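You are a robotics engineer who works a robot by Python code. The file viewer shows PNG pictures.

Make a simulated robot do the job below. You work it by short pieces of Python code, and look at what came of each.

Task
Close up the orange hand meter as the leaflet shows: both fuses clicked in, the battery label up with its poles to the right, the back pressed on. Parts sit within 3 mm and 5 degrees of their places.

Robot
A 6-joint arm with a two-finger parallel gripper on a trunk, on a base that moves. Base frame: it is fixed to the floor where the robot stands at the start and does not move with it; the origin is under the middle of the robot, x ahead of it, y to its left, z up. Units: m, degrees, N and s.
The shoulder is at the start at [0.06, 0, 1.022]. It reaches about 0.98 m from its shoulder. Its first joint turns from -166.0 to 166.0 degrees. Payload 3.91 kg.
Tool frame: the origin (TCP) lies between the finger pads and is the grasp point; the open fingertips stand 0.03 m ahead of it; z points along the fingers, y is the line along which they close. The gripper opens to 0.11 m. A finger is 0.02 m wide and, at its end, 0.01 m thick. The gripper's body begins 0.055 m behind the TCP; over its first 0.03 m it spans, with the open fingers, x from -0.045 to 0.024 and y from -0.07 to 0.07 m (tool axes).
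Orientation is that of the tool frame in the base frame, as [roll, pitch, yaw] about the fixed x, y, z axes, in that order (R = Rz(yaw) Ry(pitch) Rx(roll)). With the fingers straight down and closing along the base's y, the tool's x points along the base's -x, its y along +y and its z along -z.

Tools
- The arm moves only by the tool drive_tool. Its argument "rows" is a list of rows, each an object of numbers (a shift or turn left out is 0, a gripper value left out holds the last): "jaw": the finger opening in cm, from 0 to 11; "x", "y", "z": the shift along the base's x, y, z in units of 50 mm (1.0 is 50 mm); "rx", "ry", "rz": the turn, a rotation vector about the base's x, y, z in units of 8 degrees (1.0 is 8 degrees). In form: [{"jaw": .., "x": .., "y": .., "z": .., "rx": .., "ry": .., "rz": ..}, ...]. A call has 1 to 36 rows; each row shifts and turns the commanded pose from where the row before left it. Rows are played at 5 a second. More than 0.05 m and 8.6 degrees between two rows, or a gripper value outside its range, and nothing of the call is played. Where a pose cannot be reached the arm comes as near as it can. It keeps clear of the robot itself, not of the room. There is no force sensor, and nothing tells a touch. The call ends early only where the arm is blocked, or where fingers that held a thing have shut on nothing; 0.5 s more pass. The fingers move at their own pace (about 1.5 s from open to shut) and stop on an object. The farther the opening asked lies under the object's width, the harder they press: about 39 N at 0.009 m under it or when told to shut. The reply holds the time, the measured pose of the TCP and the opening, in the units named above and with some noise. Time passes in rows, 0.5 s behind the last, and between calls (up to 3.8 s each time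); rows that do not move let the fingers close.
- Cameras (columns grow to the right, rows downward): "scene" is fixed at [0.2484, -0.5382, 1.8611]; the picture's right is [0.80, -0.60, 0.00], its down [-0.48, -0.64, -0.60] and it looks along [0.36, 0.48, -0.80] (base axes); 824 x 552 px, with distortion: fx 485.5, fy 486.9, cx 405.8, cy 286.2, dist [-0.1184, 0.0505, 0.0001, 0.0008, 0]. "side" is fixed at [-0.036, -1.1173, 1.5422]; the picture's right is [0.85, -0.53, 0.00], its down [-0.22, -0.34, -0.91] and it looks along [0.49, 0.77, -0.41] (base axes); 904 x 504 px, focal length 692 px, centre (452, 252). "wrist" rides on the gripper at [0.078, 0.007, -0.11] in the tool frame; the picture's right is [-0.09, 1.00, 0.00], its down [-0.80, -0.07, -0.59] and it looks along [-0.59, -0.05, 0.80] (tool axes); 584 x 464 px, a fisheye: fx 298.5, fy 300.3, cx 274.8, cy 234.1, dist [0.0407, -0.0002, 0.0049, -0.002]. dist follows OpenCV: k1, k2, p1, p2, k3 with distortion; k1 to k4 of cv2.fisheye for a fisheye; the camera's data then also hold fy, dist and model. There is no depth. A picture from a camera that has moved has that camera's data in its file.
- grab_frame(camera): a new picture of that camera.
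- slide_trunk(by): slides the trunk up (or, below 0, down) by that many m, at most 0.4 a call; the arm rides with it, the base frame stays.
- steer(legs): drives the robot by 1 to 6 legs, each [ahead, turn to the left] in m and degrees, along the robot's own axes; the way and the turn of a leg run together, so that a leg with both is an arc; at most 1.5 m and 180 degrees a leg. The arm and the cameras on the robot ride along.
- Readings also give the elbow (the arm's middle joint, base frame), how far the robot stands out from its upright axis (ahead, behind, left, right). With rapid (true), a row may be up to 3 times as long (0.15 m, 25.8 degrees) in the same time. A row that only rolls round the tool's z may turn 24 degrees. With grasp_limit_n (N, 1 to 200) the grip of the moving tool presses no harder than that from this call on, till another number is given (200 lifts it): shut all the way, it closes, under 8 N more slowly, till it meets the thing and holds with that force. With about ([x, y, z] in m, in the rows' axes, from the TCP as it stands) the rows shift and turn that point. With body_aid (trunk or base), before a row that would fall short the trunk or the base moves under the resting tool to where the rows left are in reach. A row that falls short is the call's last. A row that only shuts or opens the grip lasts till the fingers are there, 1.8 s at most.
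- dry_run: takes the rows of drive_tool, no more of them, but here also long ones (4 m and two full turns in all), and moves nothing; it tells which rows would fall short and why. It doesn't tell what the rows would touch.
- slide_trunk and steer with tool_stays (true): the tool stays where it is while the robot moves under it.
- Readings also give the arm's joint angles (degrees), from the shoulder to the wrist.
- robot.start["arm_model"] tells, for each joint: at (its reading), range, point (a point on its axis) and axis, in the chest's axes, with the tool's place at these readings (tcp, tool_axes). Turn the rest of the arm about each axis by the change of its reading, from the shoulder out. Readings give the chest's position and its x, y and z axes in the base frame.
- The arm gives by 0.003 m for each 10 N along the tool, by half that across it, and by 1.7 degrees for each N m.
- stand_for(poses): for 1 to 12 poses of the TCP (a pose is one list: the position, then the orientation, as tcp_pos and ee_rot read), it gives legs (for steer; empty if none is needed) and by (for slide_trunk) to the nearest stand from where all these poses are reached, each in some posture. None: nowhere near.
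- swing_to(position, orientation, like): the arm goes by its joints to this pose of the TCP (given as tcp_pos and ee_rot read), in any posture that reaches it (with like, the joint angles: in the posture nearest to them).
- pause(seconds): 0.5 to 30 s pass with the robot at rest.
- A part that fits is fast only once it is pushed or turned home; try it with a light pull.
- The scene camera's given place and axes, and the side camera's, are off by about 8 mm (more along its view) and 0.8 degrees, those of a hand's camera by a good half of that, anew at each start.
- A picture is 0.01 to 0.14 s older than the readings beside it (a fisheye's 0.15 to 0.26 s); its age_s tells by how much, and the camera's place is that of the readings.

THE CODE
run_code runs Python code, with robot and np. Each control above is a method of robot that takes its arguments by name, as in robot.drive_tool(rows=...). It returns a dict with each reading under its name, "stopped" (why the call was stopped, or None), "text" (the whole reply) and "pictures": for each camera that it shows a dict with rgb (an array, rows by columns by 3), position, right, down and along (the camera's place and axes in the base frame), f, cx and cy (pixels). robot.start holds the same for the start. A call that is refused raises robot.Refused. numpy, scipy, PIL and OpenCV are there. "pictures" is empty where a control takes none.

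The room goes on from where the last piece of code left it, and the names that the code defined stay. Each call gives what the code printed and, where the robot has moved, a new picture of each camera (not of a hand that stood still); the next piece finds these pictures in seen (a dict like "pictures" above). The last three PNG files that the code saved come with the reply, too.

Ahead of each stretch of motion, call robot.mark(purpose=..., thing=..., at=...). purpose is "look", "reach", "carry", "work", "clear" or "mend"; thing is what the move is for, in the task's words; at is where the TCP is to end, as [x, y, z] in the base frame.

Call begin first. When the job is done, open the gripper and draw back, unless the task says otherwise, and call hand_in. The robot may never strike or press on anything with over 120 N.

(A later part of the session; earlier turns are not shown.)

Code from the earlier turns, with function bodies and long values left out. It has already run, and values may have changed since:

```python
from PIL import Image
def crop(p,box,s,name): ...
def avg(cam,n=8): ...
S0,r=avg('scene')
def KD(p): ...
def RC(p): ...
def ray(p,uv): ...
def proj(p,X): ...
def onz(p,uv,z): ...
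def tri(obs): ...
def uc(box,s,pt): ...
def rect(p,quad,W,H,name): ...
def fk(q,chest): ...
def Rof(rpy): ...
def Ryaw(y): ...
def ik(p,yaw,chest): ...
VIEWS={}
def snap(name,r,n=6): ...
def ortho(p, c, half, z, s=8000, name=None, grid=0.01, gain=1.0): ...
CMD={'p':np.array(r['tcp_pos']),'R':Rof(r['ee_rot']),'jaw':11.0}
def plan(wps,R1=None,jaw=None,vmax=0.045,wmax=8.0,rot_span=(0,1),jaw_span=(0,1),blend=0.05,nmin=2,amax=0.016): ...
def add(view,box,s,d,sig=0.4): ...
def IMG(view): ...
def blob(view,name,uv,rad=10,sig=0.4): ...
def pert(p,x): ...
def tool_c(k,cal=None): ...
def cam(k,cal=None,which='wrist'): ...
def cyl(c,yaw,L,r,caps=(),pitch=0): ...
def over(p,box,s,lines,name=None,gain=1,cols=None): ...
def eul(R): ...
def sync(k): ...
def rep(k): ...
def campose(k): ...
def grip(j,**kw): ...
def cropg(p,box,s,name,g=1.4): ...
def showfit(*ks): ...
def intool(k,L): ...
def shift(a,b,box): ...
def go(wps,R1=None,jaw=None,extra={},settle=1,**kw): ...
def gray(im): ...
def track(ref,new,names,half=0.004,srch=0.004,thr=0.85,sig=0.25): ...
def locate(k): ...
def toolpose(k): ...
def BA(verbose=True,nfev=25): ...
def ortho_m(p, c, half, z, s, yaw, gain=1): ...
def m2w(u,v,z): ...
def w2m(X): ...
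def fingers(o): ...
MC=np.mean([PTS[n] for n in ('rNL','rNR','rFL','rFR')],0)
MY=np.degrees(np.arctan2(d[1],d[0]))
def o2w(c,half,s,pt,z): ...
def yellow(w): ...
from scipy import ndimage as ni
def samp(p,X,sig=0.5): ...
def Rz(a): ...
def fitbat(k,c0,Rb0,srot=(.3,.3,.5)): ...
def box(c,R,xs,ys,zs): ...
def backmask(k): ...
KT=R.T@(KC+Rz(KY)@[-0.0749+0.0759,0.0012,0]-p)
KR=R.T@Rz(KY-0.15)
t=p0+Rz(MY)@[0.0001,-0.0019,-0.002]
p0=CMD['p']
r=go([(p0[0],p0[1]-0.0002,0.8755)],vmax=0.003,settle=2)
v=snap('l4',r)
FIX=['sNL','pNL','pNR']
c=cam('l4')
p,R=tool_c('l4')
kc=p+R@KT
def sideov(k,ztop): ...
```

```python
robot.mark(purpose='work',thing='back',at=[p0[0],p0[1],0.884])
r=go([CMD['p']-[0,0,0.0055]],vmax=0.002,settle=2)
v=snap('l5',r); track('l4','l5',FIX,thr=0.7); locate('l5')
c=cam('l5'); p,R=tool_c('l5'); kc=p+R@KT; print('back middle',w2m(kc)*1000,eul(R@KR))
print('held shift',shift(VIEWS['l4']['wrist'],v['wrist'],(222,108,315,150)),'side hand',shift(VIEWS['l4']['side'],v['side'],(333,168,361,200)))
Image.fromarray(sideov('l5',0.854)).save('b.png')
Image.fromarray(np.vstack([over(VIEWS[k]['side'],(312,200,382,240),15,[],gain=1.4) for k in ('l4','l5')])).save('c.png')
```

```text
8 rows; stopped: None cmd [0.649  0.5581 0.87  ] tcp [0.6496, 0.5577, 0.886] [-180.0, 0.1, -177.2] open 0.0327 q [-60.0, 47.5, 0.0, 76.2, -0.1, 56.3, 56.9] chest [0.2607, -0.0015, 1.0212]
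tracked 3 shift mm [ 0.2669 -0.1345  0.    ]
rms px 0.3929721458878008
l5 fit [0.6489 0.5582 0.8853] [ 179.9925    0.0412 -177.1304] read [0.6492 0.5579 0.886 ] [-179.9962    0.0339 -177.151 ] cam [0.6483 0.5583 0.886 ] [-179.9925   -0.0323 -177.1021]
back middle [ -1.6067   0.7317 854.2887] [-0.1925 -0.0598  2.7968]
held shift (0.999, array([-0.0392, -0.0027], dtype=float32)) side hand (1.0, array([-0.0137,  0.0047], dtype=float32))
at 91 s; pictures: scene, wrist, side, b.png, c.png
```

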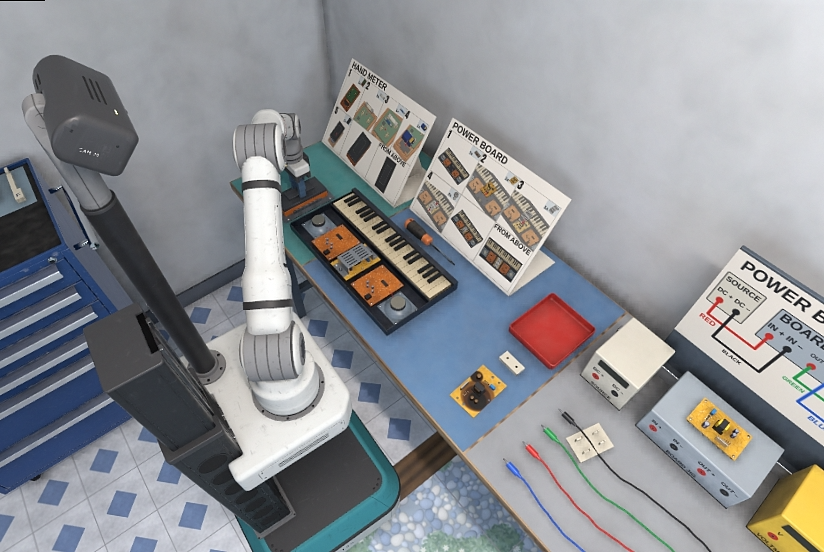

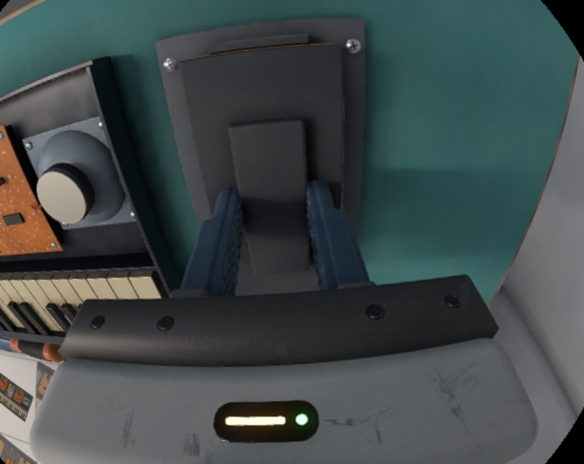

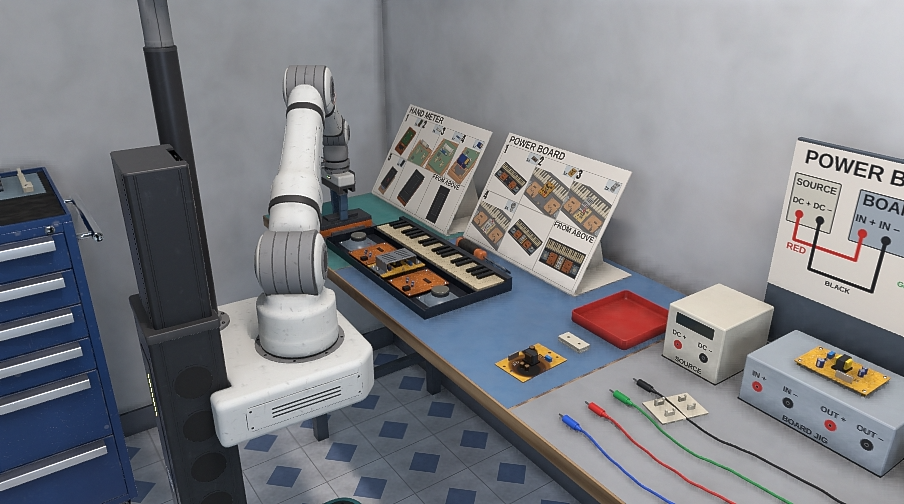

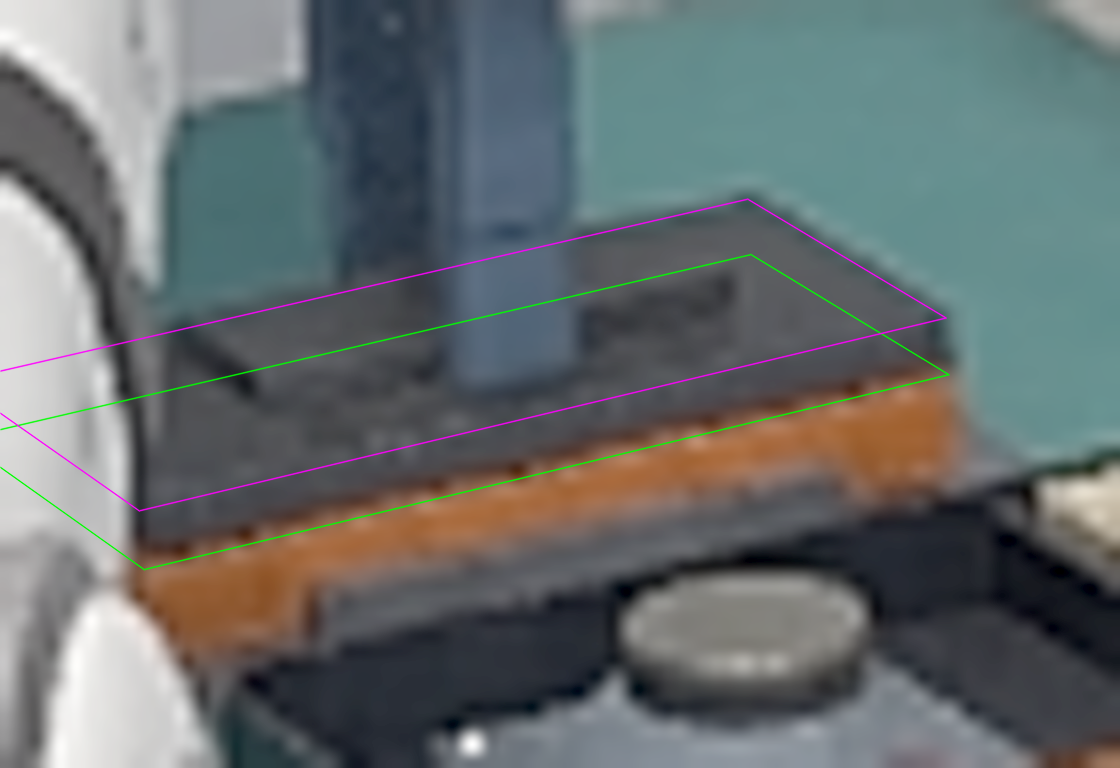

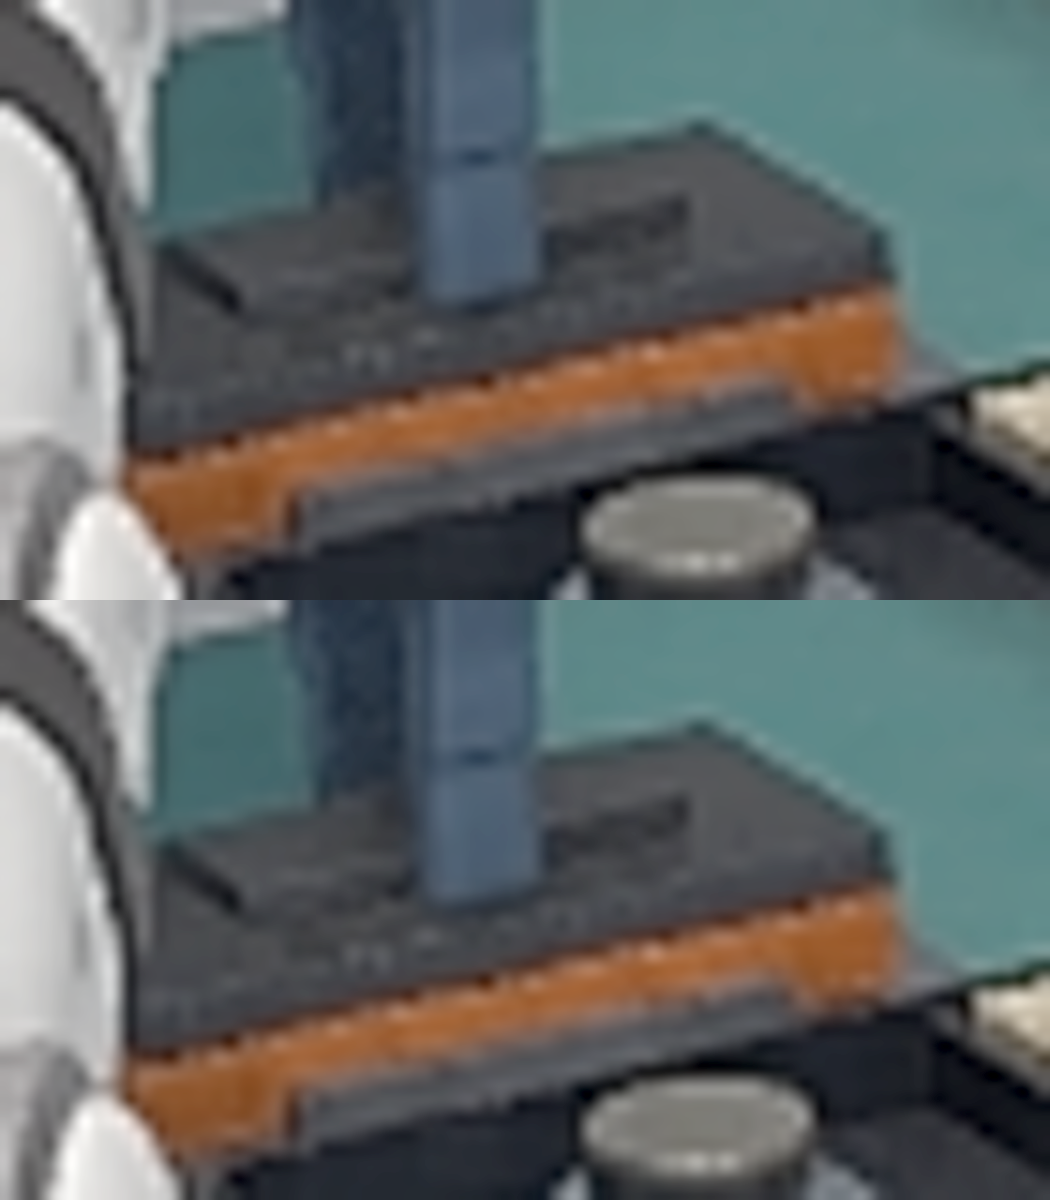

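```python
zs=np.arange(0.832,0.858,0.001); us=np.linspace(-0.045,0.06,200)
def prof(c):
    out=[]
    for z in zs:
        uv=proj(c,[m2w(u,-0.0353,z) for u in us])
        out.append([ni.map_coordinates(c['rgb'][...,ch].astype(float),[uv[:,1],uv[:,0]],order=1).mean() for ch in range(3)])
    return np.array(out)
for which in ('side','scene'):
    print(which); print('z   ',' '.join('%4d'%round(z*1000) for z in zs))
    for k in ('u6','l1','l2','l3','l5'):
        pr=prof(cam(k,which=which)); print(k,' ',' '.join('%4d'%x for x in pr@[.3,.59,.11]))
    print('R-B ',' '.join('%4d'%x for x in pr[:,0]-pr[:,2]))
Image.fromarray(np.vstack([over(VIEWS[k]['scene'],(275,180,340,222),15,[],gain=1.4) for k in ('l1','l5')])).save('c.png')
```

```text
side
z     832  833  834  835  836  837  838  839  840  841  842  843  844  845  846  847  848  849  850  851  852  853  854  855  856  857  858
u6     76   81   84   85   85   84   83   83   83   83   85   87   89   91   94   96   93   83   72   62   57   55   55   56   58   60   64
l1     73   77   79   80   80   79   79   79   79   79   78   75   73   76   84   89   83   67   48   34   27   25   25   25   25   25   25
l2     74   78   81   81   81   80   80   80   81   81   80   78   78   82   90   95   89   74   57   46   42   41   41   42   43   44   45
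l3     72   75   77   78   78   78   78   79   80   80   80   79   78   76   71   61   50   42   39   39   40   41   42   43   45   47   49
l5     72   76   79   81   83   83   83   84   86   88   88   82   69   54   44   40   40   41   42   43   43   45   47   48   49   47   44
R-B    34   47   60   73   84   93   99  101   99   94   85   74   60   46   32   20   11    4    0   -3   -4   -5   -5   -5   -5   -5   -5
scene
z     832  833  834  835  836  837  838  839  840  841  842  843  844  845  846  847  848  849  850  851  852  853  854  855  856  857  858
u6     81   83   84   85   85   85   85   85   86   89   92   96  100  104  106  106  106  104   99   92   82   71   61   54   51   50   52
l1     76   78   79   80   81   81   81   81   81   82   83   85   86   88   89   91   92   91   87   78   66   52   39   30   24   22   22
l2     79   81   82   82   83   83   83   83   84   85   86   86   87   89   91   94   96   96   93   85   75   64   54   48   45   45   47
l3     76   78   80   82   84   85   86   87   88   87   86   83   77   71   64   57   52   48   46   45   46   48   50   52   54   55   56
l5     79   81   83   85   86   88   89   89   90   90   88   85   79   71   62   54   48   44   44   45   47   50   53   54   55   54   53
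R-B    50   59   67   75   82   87   90   91   90   87   81   74   66   57   48   38   29   21   14    8    4    0   -1   -3   -4   -5   -5
at 91 s; pictures: c.png
```

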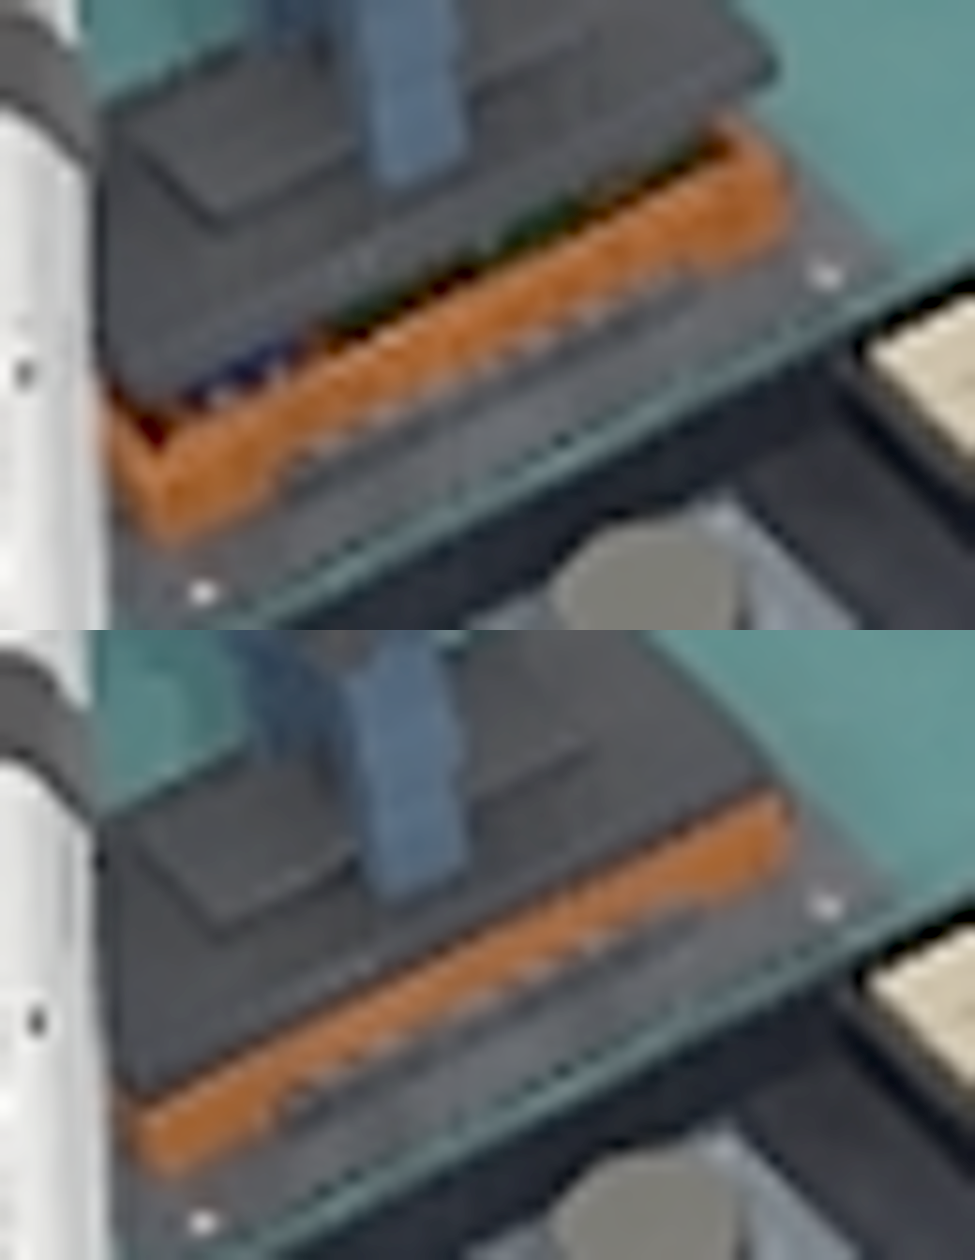

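```python
robot.mark(purpose='work',thing='back',at=[p0[0],p0[1],0.8877])
r=go([(CMD['p'][0],CMD['p'][1],0.8877)],vmax=0.006,settle=3)
v=snap('l6',r); track('l5','l6',FIX,thr=0.7); locate('l6')
print('held shift',shift(VIEWS['l5']['wrist'],v['wrist'],(222,108,315,150)))
for nm,b in dict(hand=(333,168,361,200),back=(352,204,374,217),caseFarBottom=(364,222,374,230),caseNearBottom=(322,233,331,240)).items(): print(nm,shift(VIEWS['l5']['side'],v['side'],b))
zs=np.arange(0.816,0.852,0.001)
for us in (np.linspace(0.055,0.07,40),np.linspace(-0.07,-0.055,40)):
    print('z   ',' '.join('%3d'%round(z*1000) for z in zs))
    for which in ('side','scene'):
        for k in ('l5','l6'):
            pr=prof(cam(k,which=which)); print(k,which[:2],' '.join('%3d'%x for x in pr[:,0]-pr[:,2]))
Image.fromarray(np.vstack([over(VIEWS[k]['side'],(312,200,382,242),15,[],gain=1.4) for k in ('l5','l6')])).save('c.png')
```

```text
9 rows; stopped: None cmd [0.649  0.5581 0.8877] tcp [0.6492, 0.5575, 0.8878] [179.9, -0.1, -177.1] open 0.0327 q [-59.9, 46.9, 0.0, 76.7, 0.1, 56.3, 56.7] chest [0.2625, -0.0002, 1.0221]
tracked 3 shift mm [-0.196  -0.2876  0.    ]
rms px 0.4966302922753088
l6 fit [0.6493 0.5582 0.8875] [ 179.9037   -0.0923 -177.0701] read [0.6491 0.5578 0.8879] [ 179.916    -0.1051 -177.1113] cam [0.6488 0.5585 0.888 ] [ 179.932    -0.1103 -177.1226]
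held shift (1.0, array([ 0.0806, -0.0029], dtype=float32))
hand (0.993, array([ 0.22 , -0.708], dtype=float32))
back (0.996, array([-0.0635, -0.7289], dtype=float32))
caseFarBottom (0.997, array([1.2956, 0.0013], dtype=float32))
caseNearBottom (0.992, array([-0.0409, -0.5583], dtype=float32))
z    816 817 818 819 820 821 822 823 824 825 826 827 828 829 830 831 832 833 834 835 836 837 838 839 840 841 842 843 844 845 846 847 848 849 850 851 852
l5 si  -7  -6  -5  -2   0   6  13  21  31  42  53  63  72  80  86  91  95  98 101 102 103 103 103 100  95  88  78  66  53  39  27  16   8   2  -1  -4  -5
l6 si  -8  -7  -7  -6  -4  -1   2   8  16  25  36  47  58  69  78  86  92  97 100 102 104 105 106 106 105 103  98  91  81  69  56  42  29  18   9   2  -1
l5 sc  -1   0   2   6  10  16  22  29  37  45  54  62  71  79  86  92  97 101 103 105 105 104 102  98  93  87  80  71  62  53  43  34  26  18  12   6   2
l6 sc  -3  -1   0   1   4   7  11  17  23  31  39  48  57  66  75  83  90  97 102 106 109 111 111 110 107 103  97  91  83  74  64  54  44  35  26  19  12
z    816 817 818 819 820 821 822 823 824 825 826 827 828 829 830 831 832 833 834 835 836 837 838 839 840 841 842 843 844 845 846 847 848 849 850 851 852
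l5 si  -5  -4  -3  -1   0   3   7  14  21  30  40  50  59  67  73  77  81  83  85  87  88  89  90  89  86  81  74  64  52  40  27  17   8   2  -1  -4  -5
l6 si  -3  -2  -1   0   0   2   4   8  13  20  28  38  48  59  68  76  83  87  90  93  94  96  97  98  98  97  94  89  82  72  60  46  33  22  12   4   0
l5 sc   0   1   3   5   8  11  16  22  29  36  44  53  61  69  77  84  90  94  98 101 102 103 102 100  96  91  84  76  67  58  48  38  29  21  14   8   3
l6 sc  -1  -1  -1   0   0   2   5   8  13  19  25  32  40  48  56  64  72  78  84  90  93  96  98  99  98  95  92  87  80  73  64  55  45  36  27  19  12
at 93 s; pictures: scene, wrist, side, c.png
```

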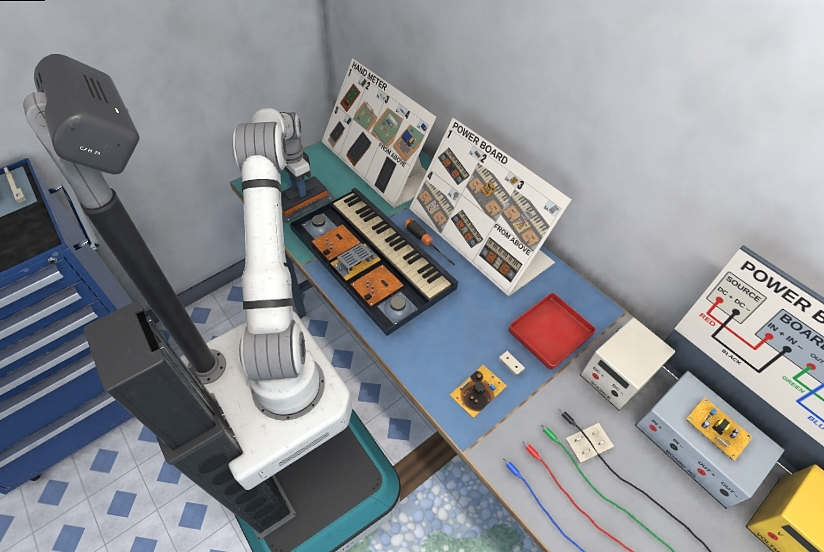

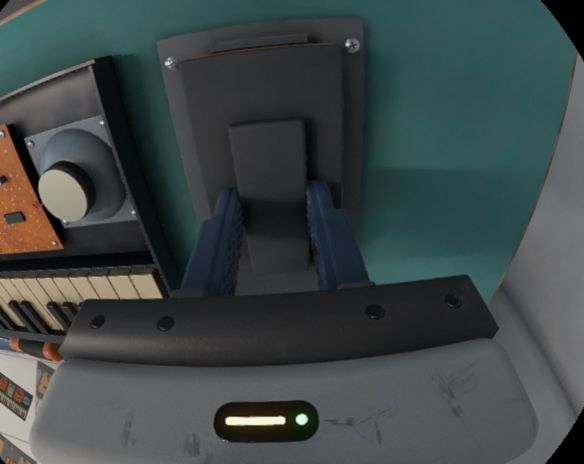

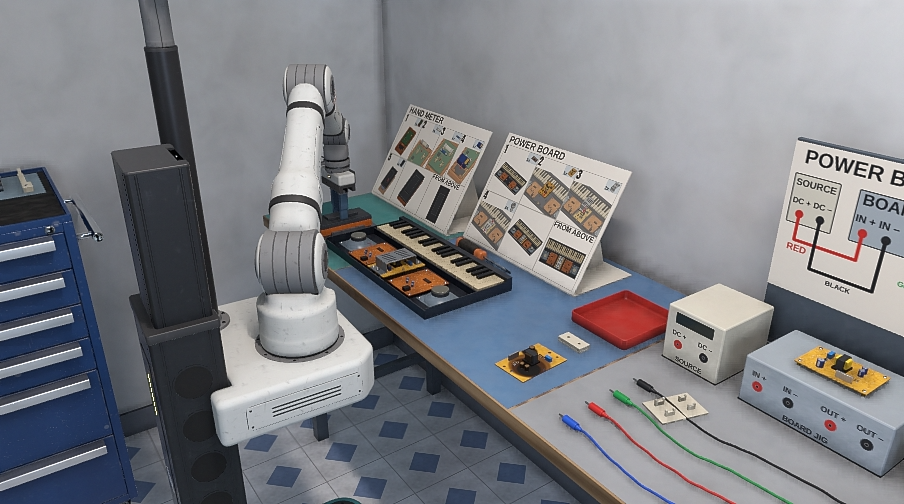

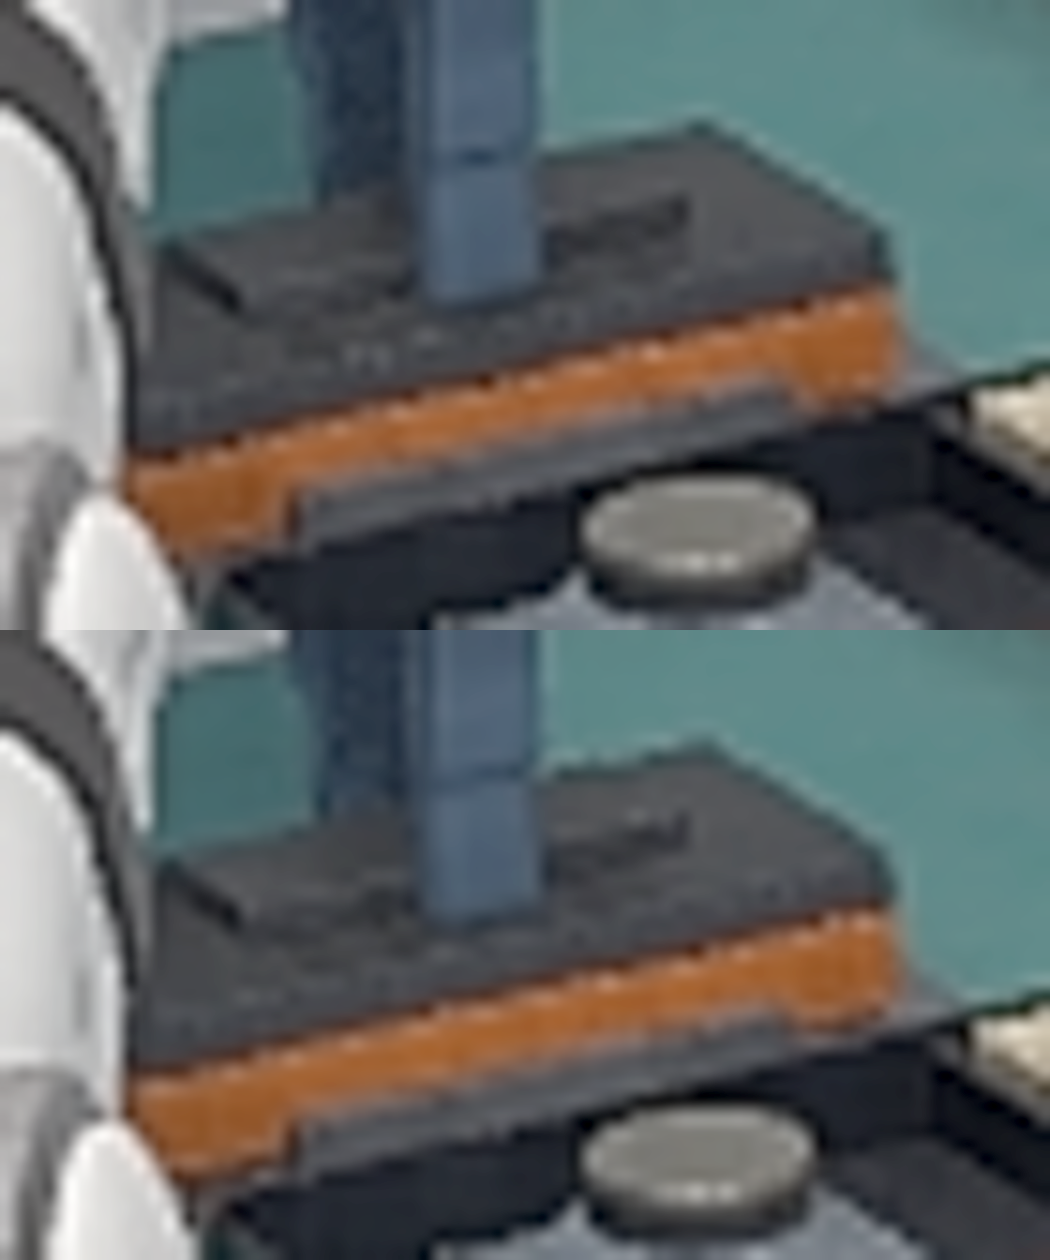

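```python
robot.mark(purpose='clear',thing='back',at=[0.60,0.47,1.05])
r=go([(CMD['p'][0],CMD['p'][1],0.8848)],vmax=0.002,settle=0)
r=grip(5.0)
p0=CMD['p']
r=go([(p0[0],p0[1],0.97),(0.60,0.47,1.05)],jaw=9.0,jaw_span=(.1,1),vmax=0.03,blend=0.05,settle=2)
v=snap('end',r)
cropg(v['scene'],(255,160,345,235),11,'a.png',1.3); cropg(v['side'],(300,185,390,250),11,'b.png',1.3)
c=cam('end'); uv=proj(c,MC)[0].astype(int); bx=(uv[0]-70,max(0,uv[1]-85),uv[0]+70,uv[1]+85)
cropg(c,bx,7,'c.png',1.6)
# anything else moved?
d=np.abs(gray(v['scene']['rgb'])-gray(S0['rgb']))[:,345:]; m=ni.binary_opening(d>30); lab,n=ni.label(m)
print([(s[1].start+345,s[0].start,s[1].stop+345,s[0].stop) for s in ni.find_objects(lab)])
```

```text
2 rows; stopped: None cmd [0.649  0.5581 0.8848] tcp [0.6506, 0.5585, 0.8864] [179.9, 0.0, -177.1] open 0.0327 q [-59.9, 47.0, 0.0, 76.8, 0.0, 56.0, 56.7] chest [0.2625, -0.0003, 1.0221]
grip None 0.0501 [0.6507, 0.5587, 0.8863] [179.9, 0.1, -177.1]
12 rows; stopped: None cmd [0.6  0.47 1.05] tcp [0.5996, 0.4701, 1.0498] [179.9, 0.0, -177.1] open 0.0899 q [-59.8, 23.4, 0.0, 91.0, 0.0, 65.6, 56.7] chest [0.2624, -0.0003, 1.0221]
[(420, 327, 488, 381), (345, 389, 349, 405), (345, 410, 393, 503), (592, 436, 596, 440), (577, 437, 580, 440), (596, 437, 605, 443), (576, 439, 588, 453), (585, 440, 588, 443), (345, 485, 387, 526), (345, 493, 396, 537), (397, 499, 400, 502), (393, 502, 399, 508), (383, 508, 394, 520), (380, 516, 383, 519), (380, 521, 387, 528), (367, 528, 381, 538), (356, 536, 365, 543), (347, 540, 351, 543)]
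at 97 s; pictures: scene, wrist, side, a.png, b.png, c.png
```

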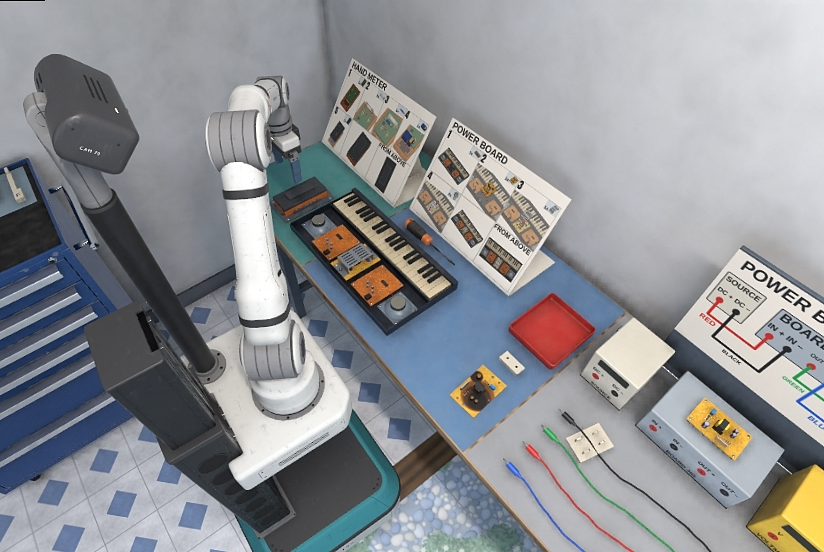

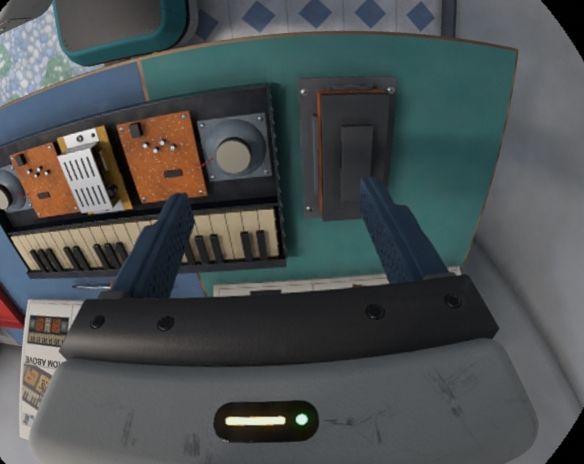

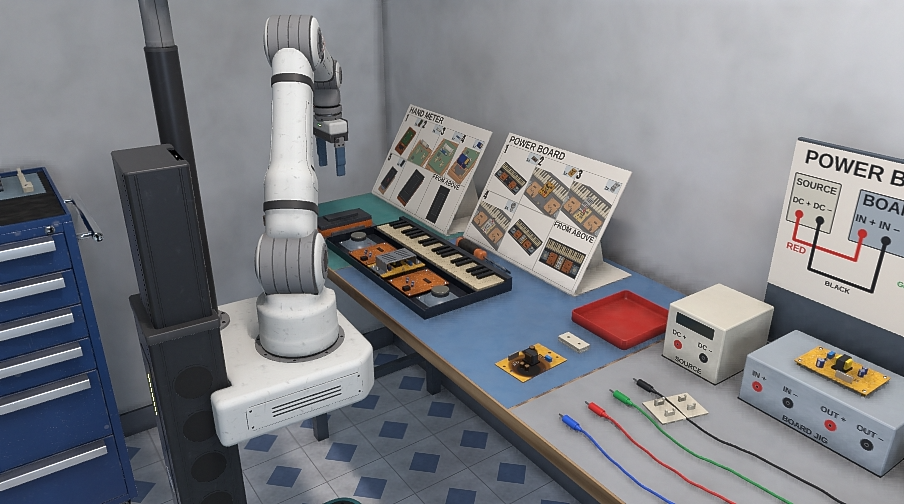

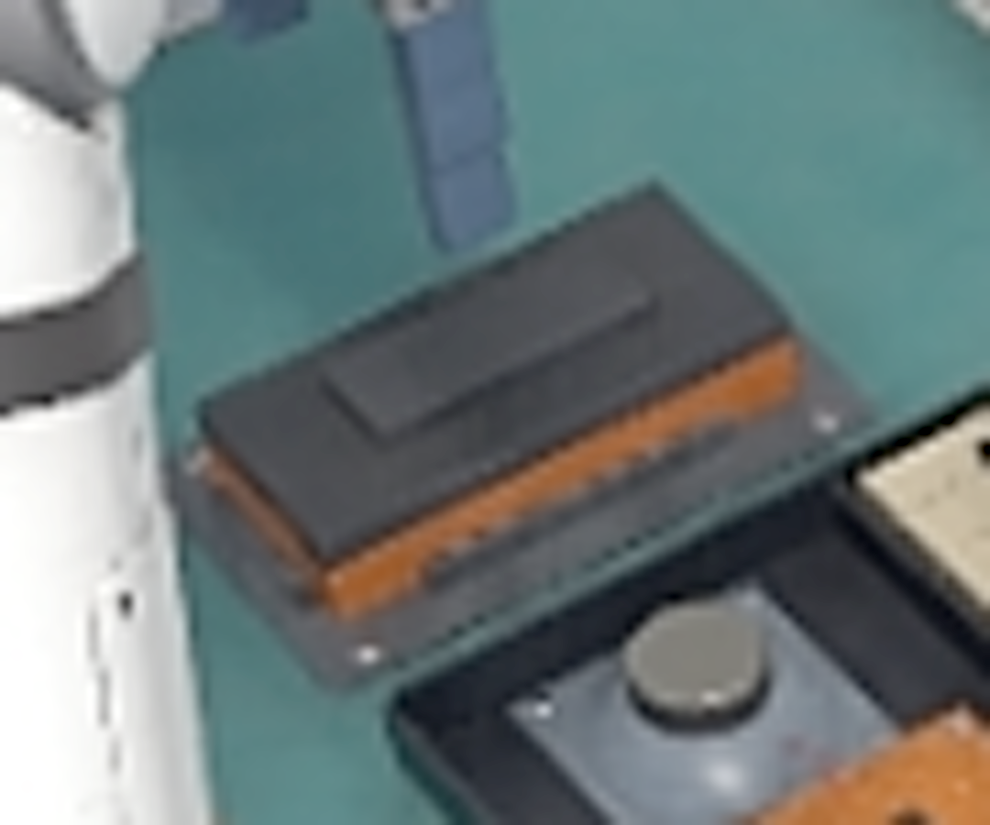

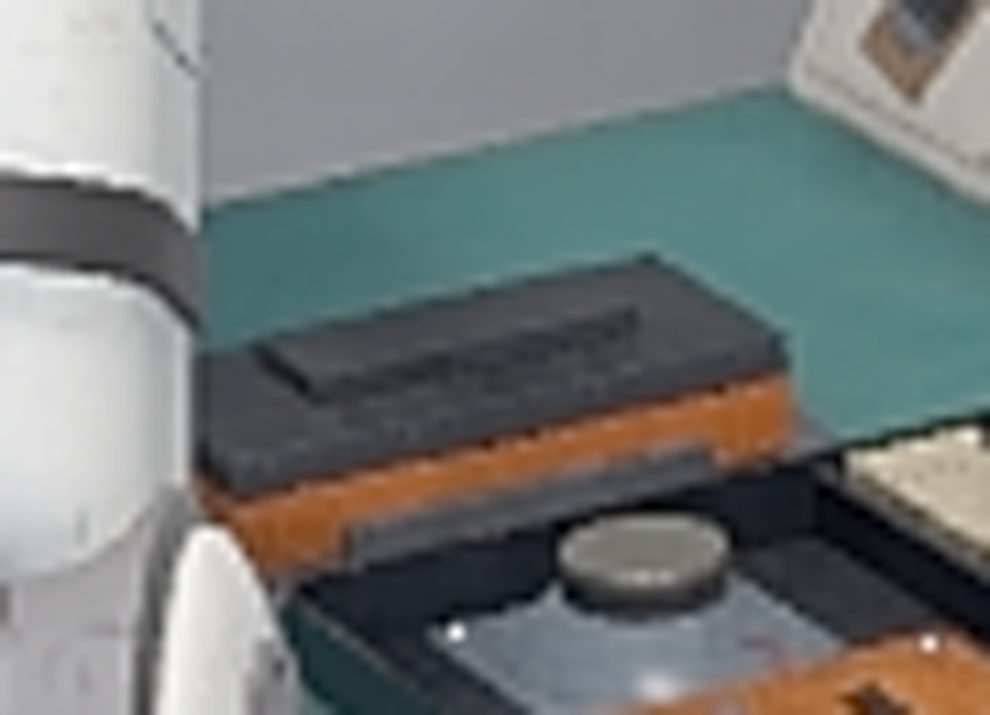

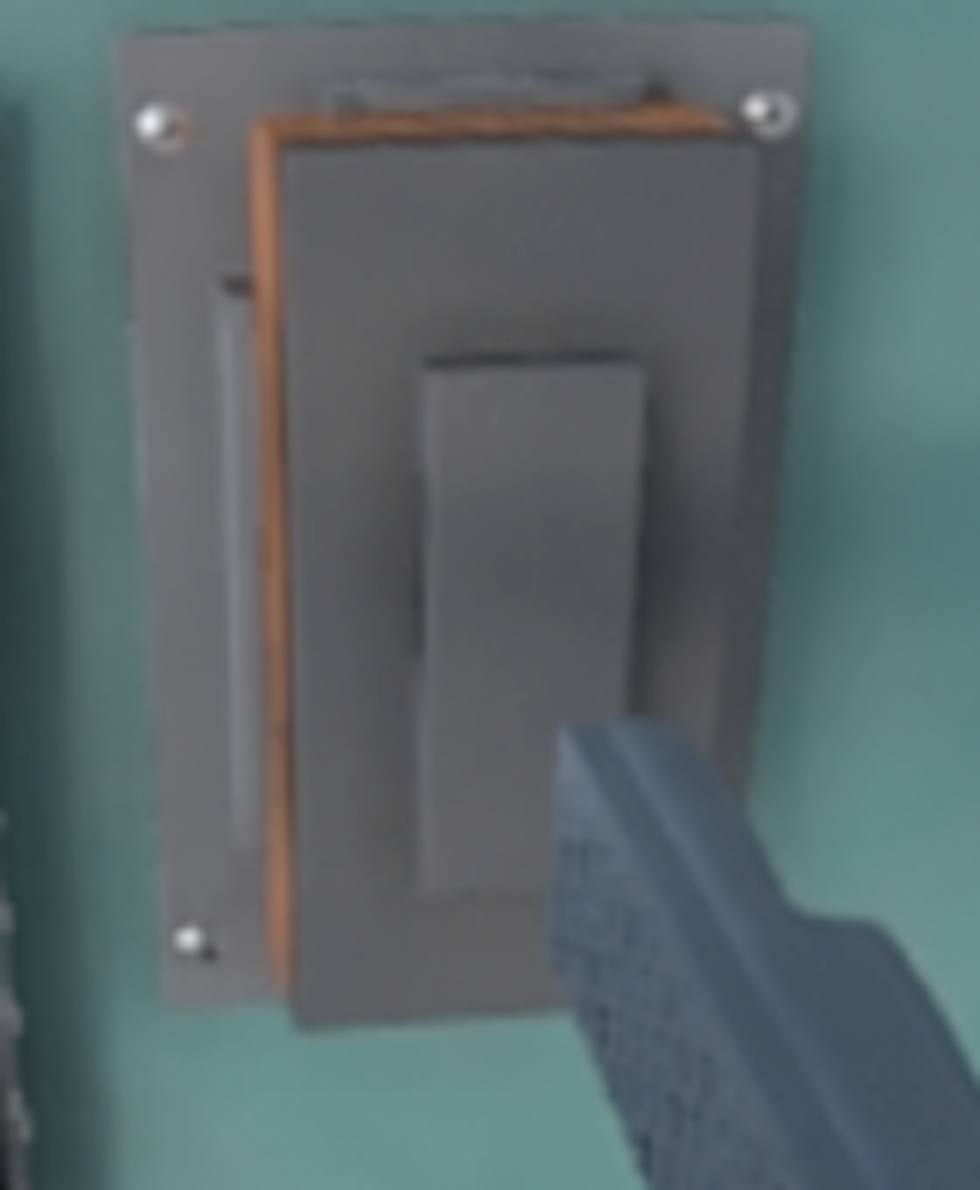

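Request:
hand_in()

```text
Handed in.
```

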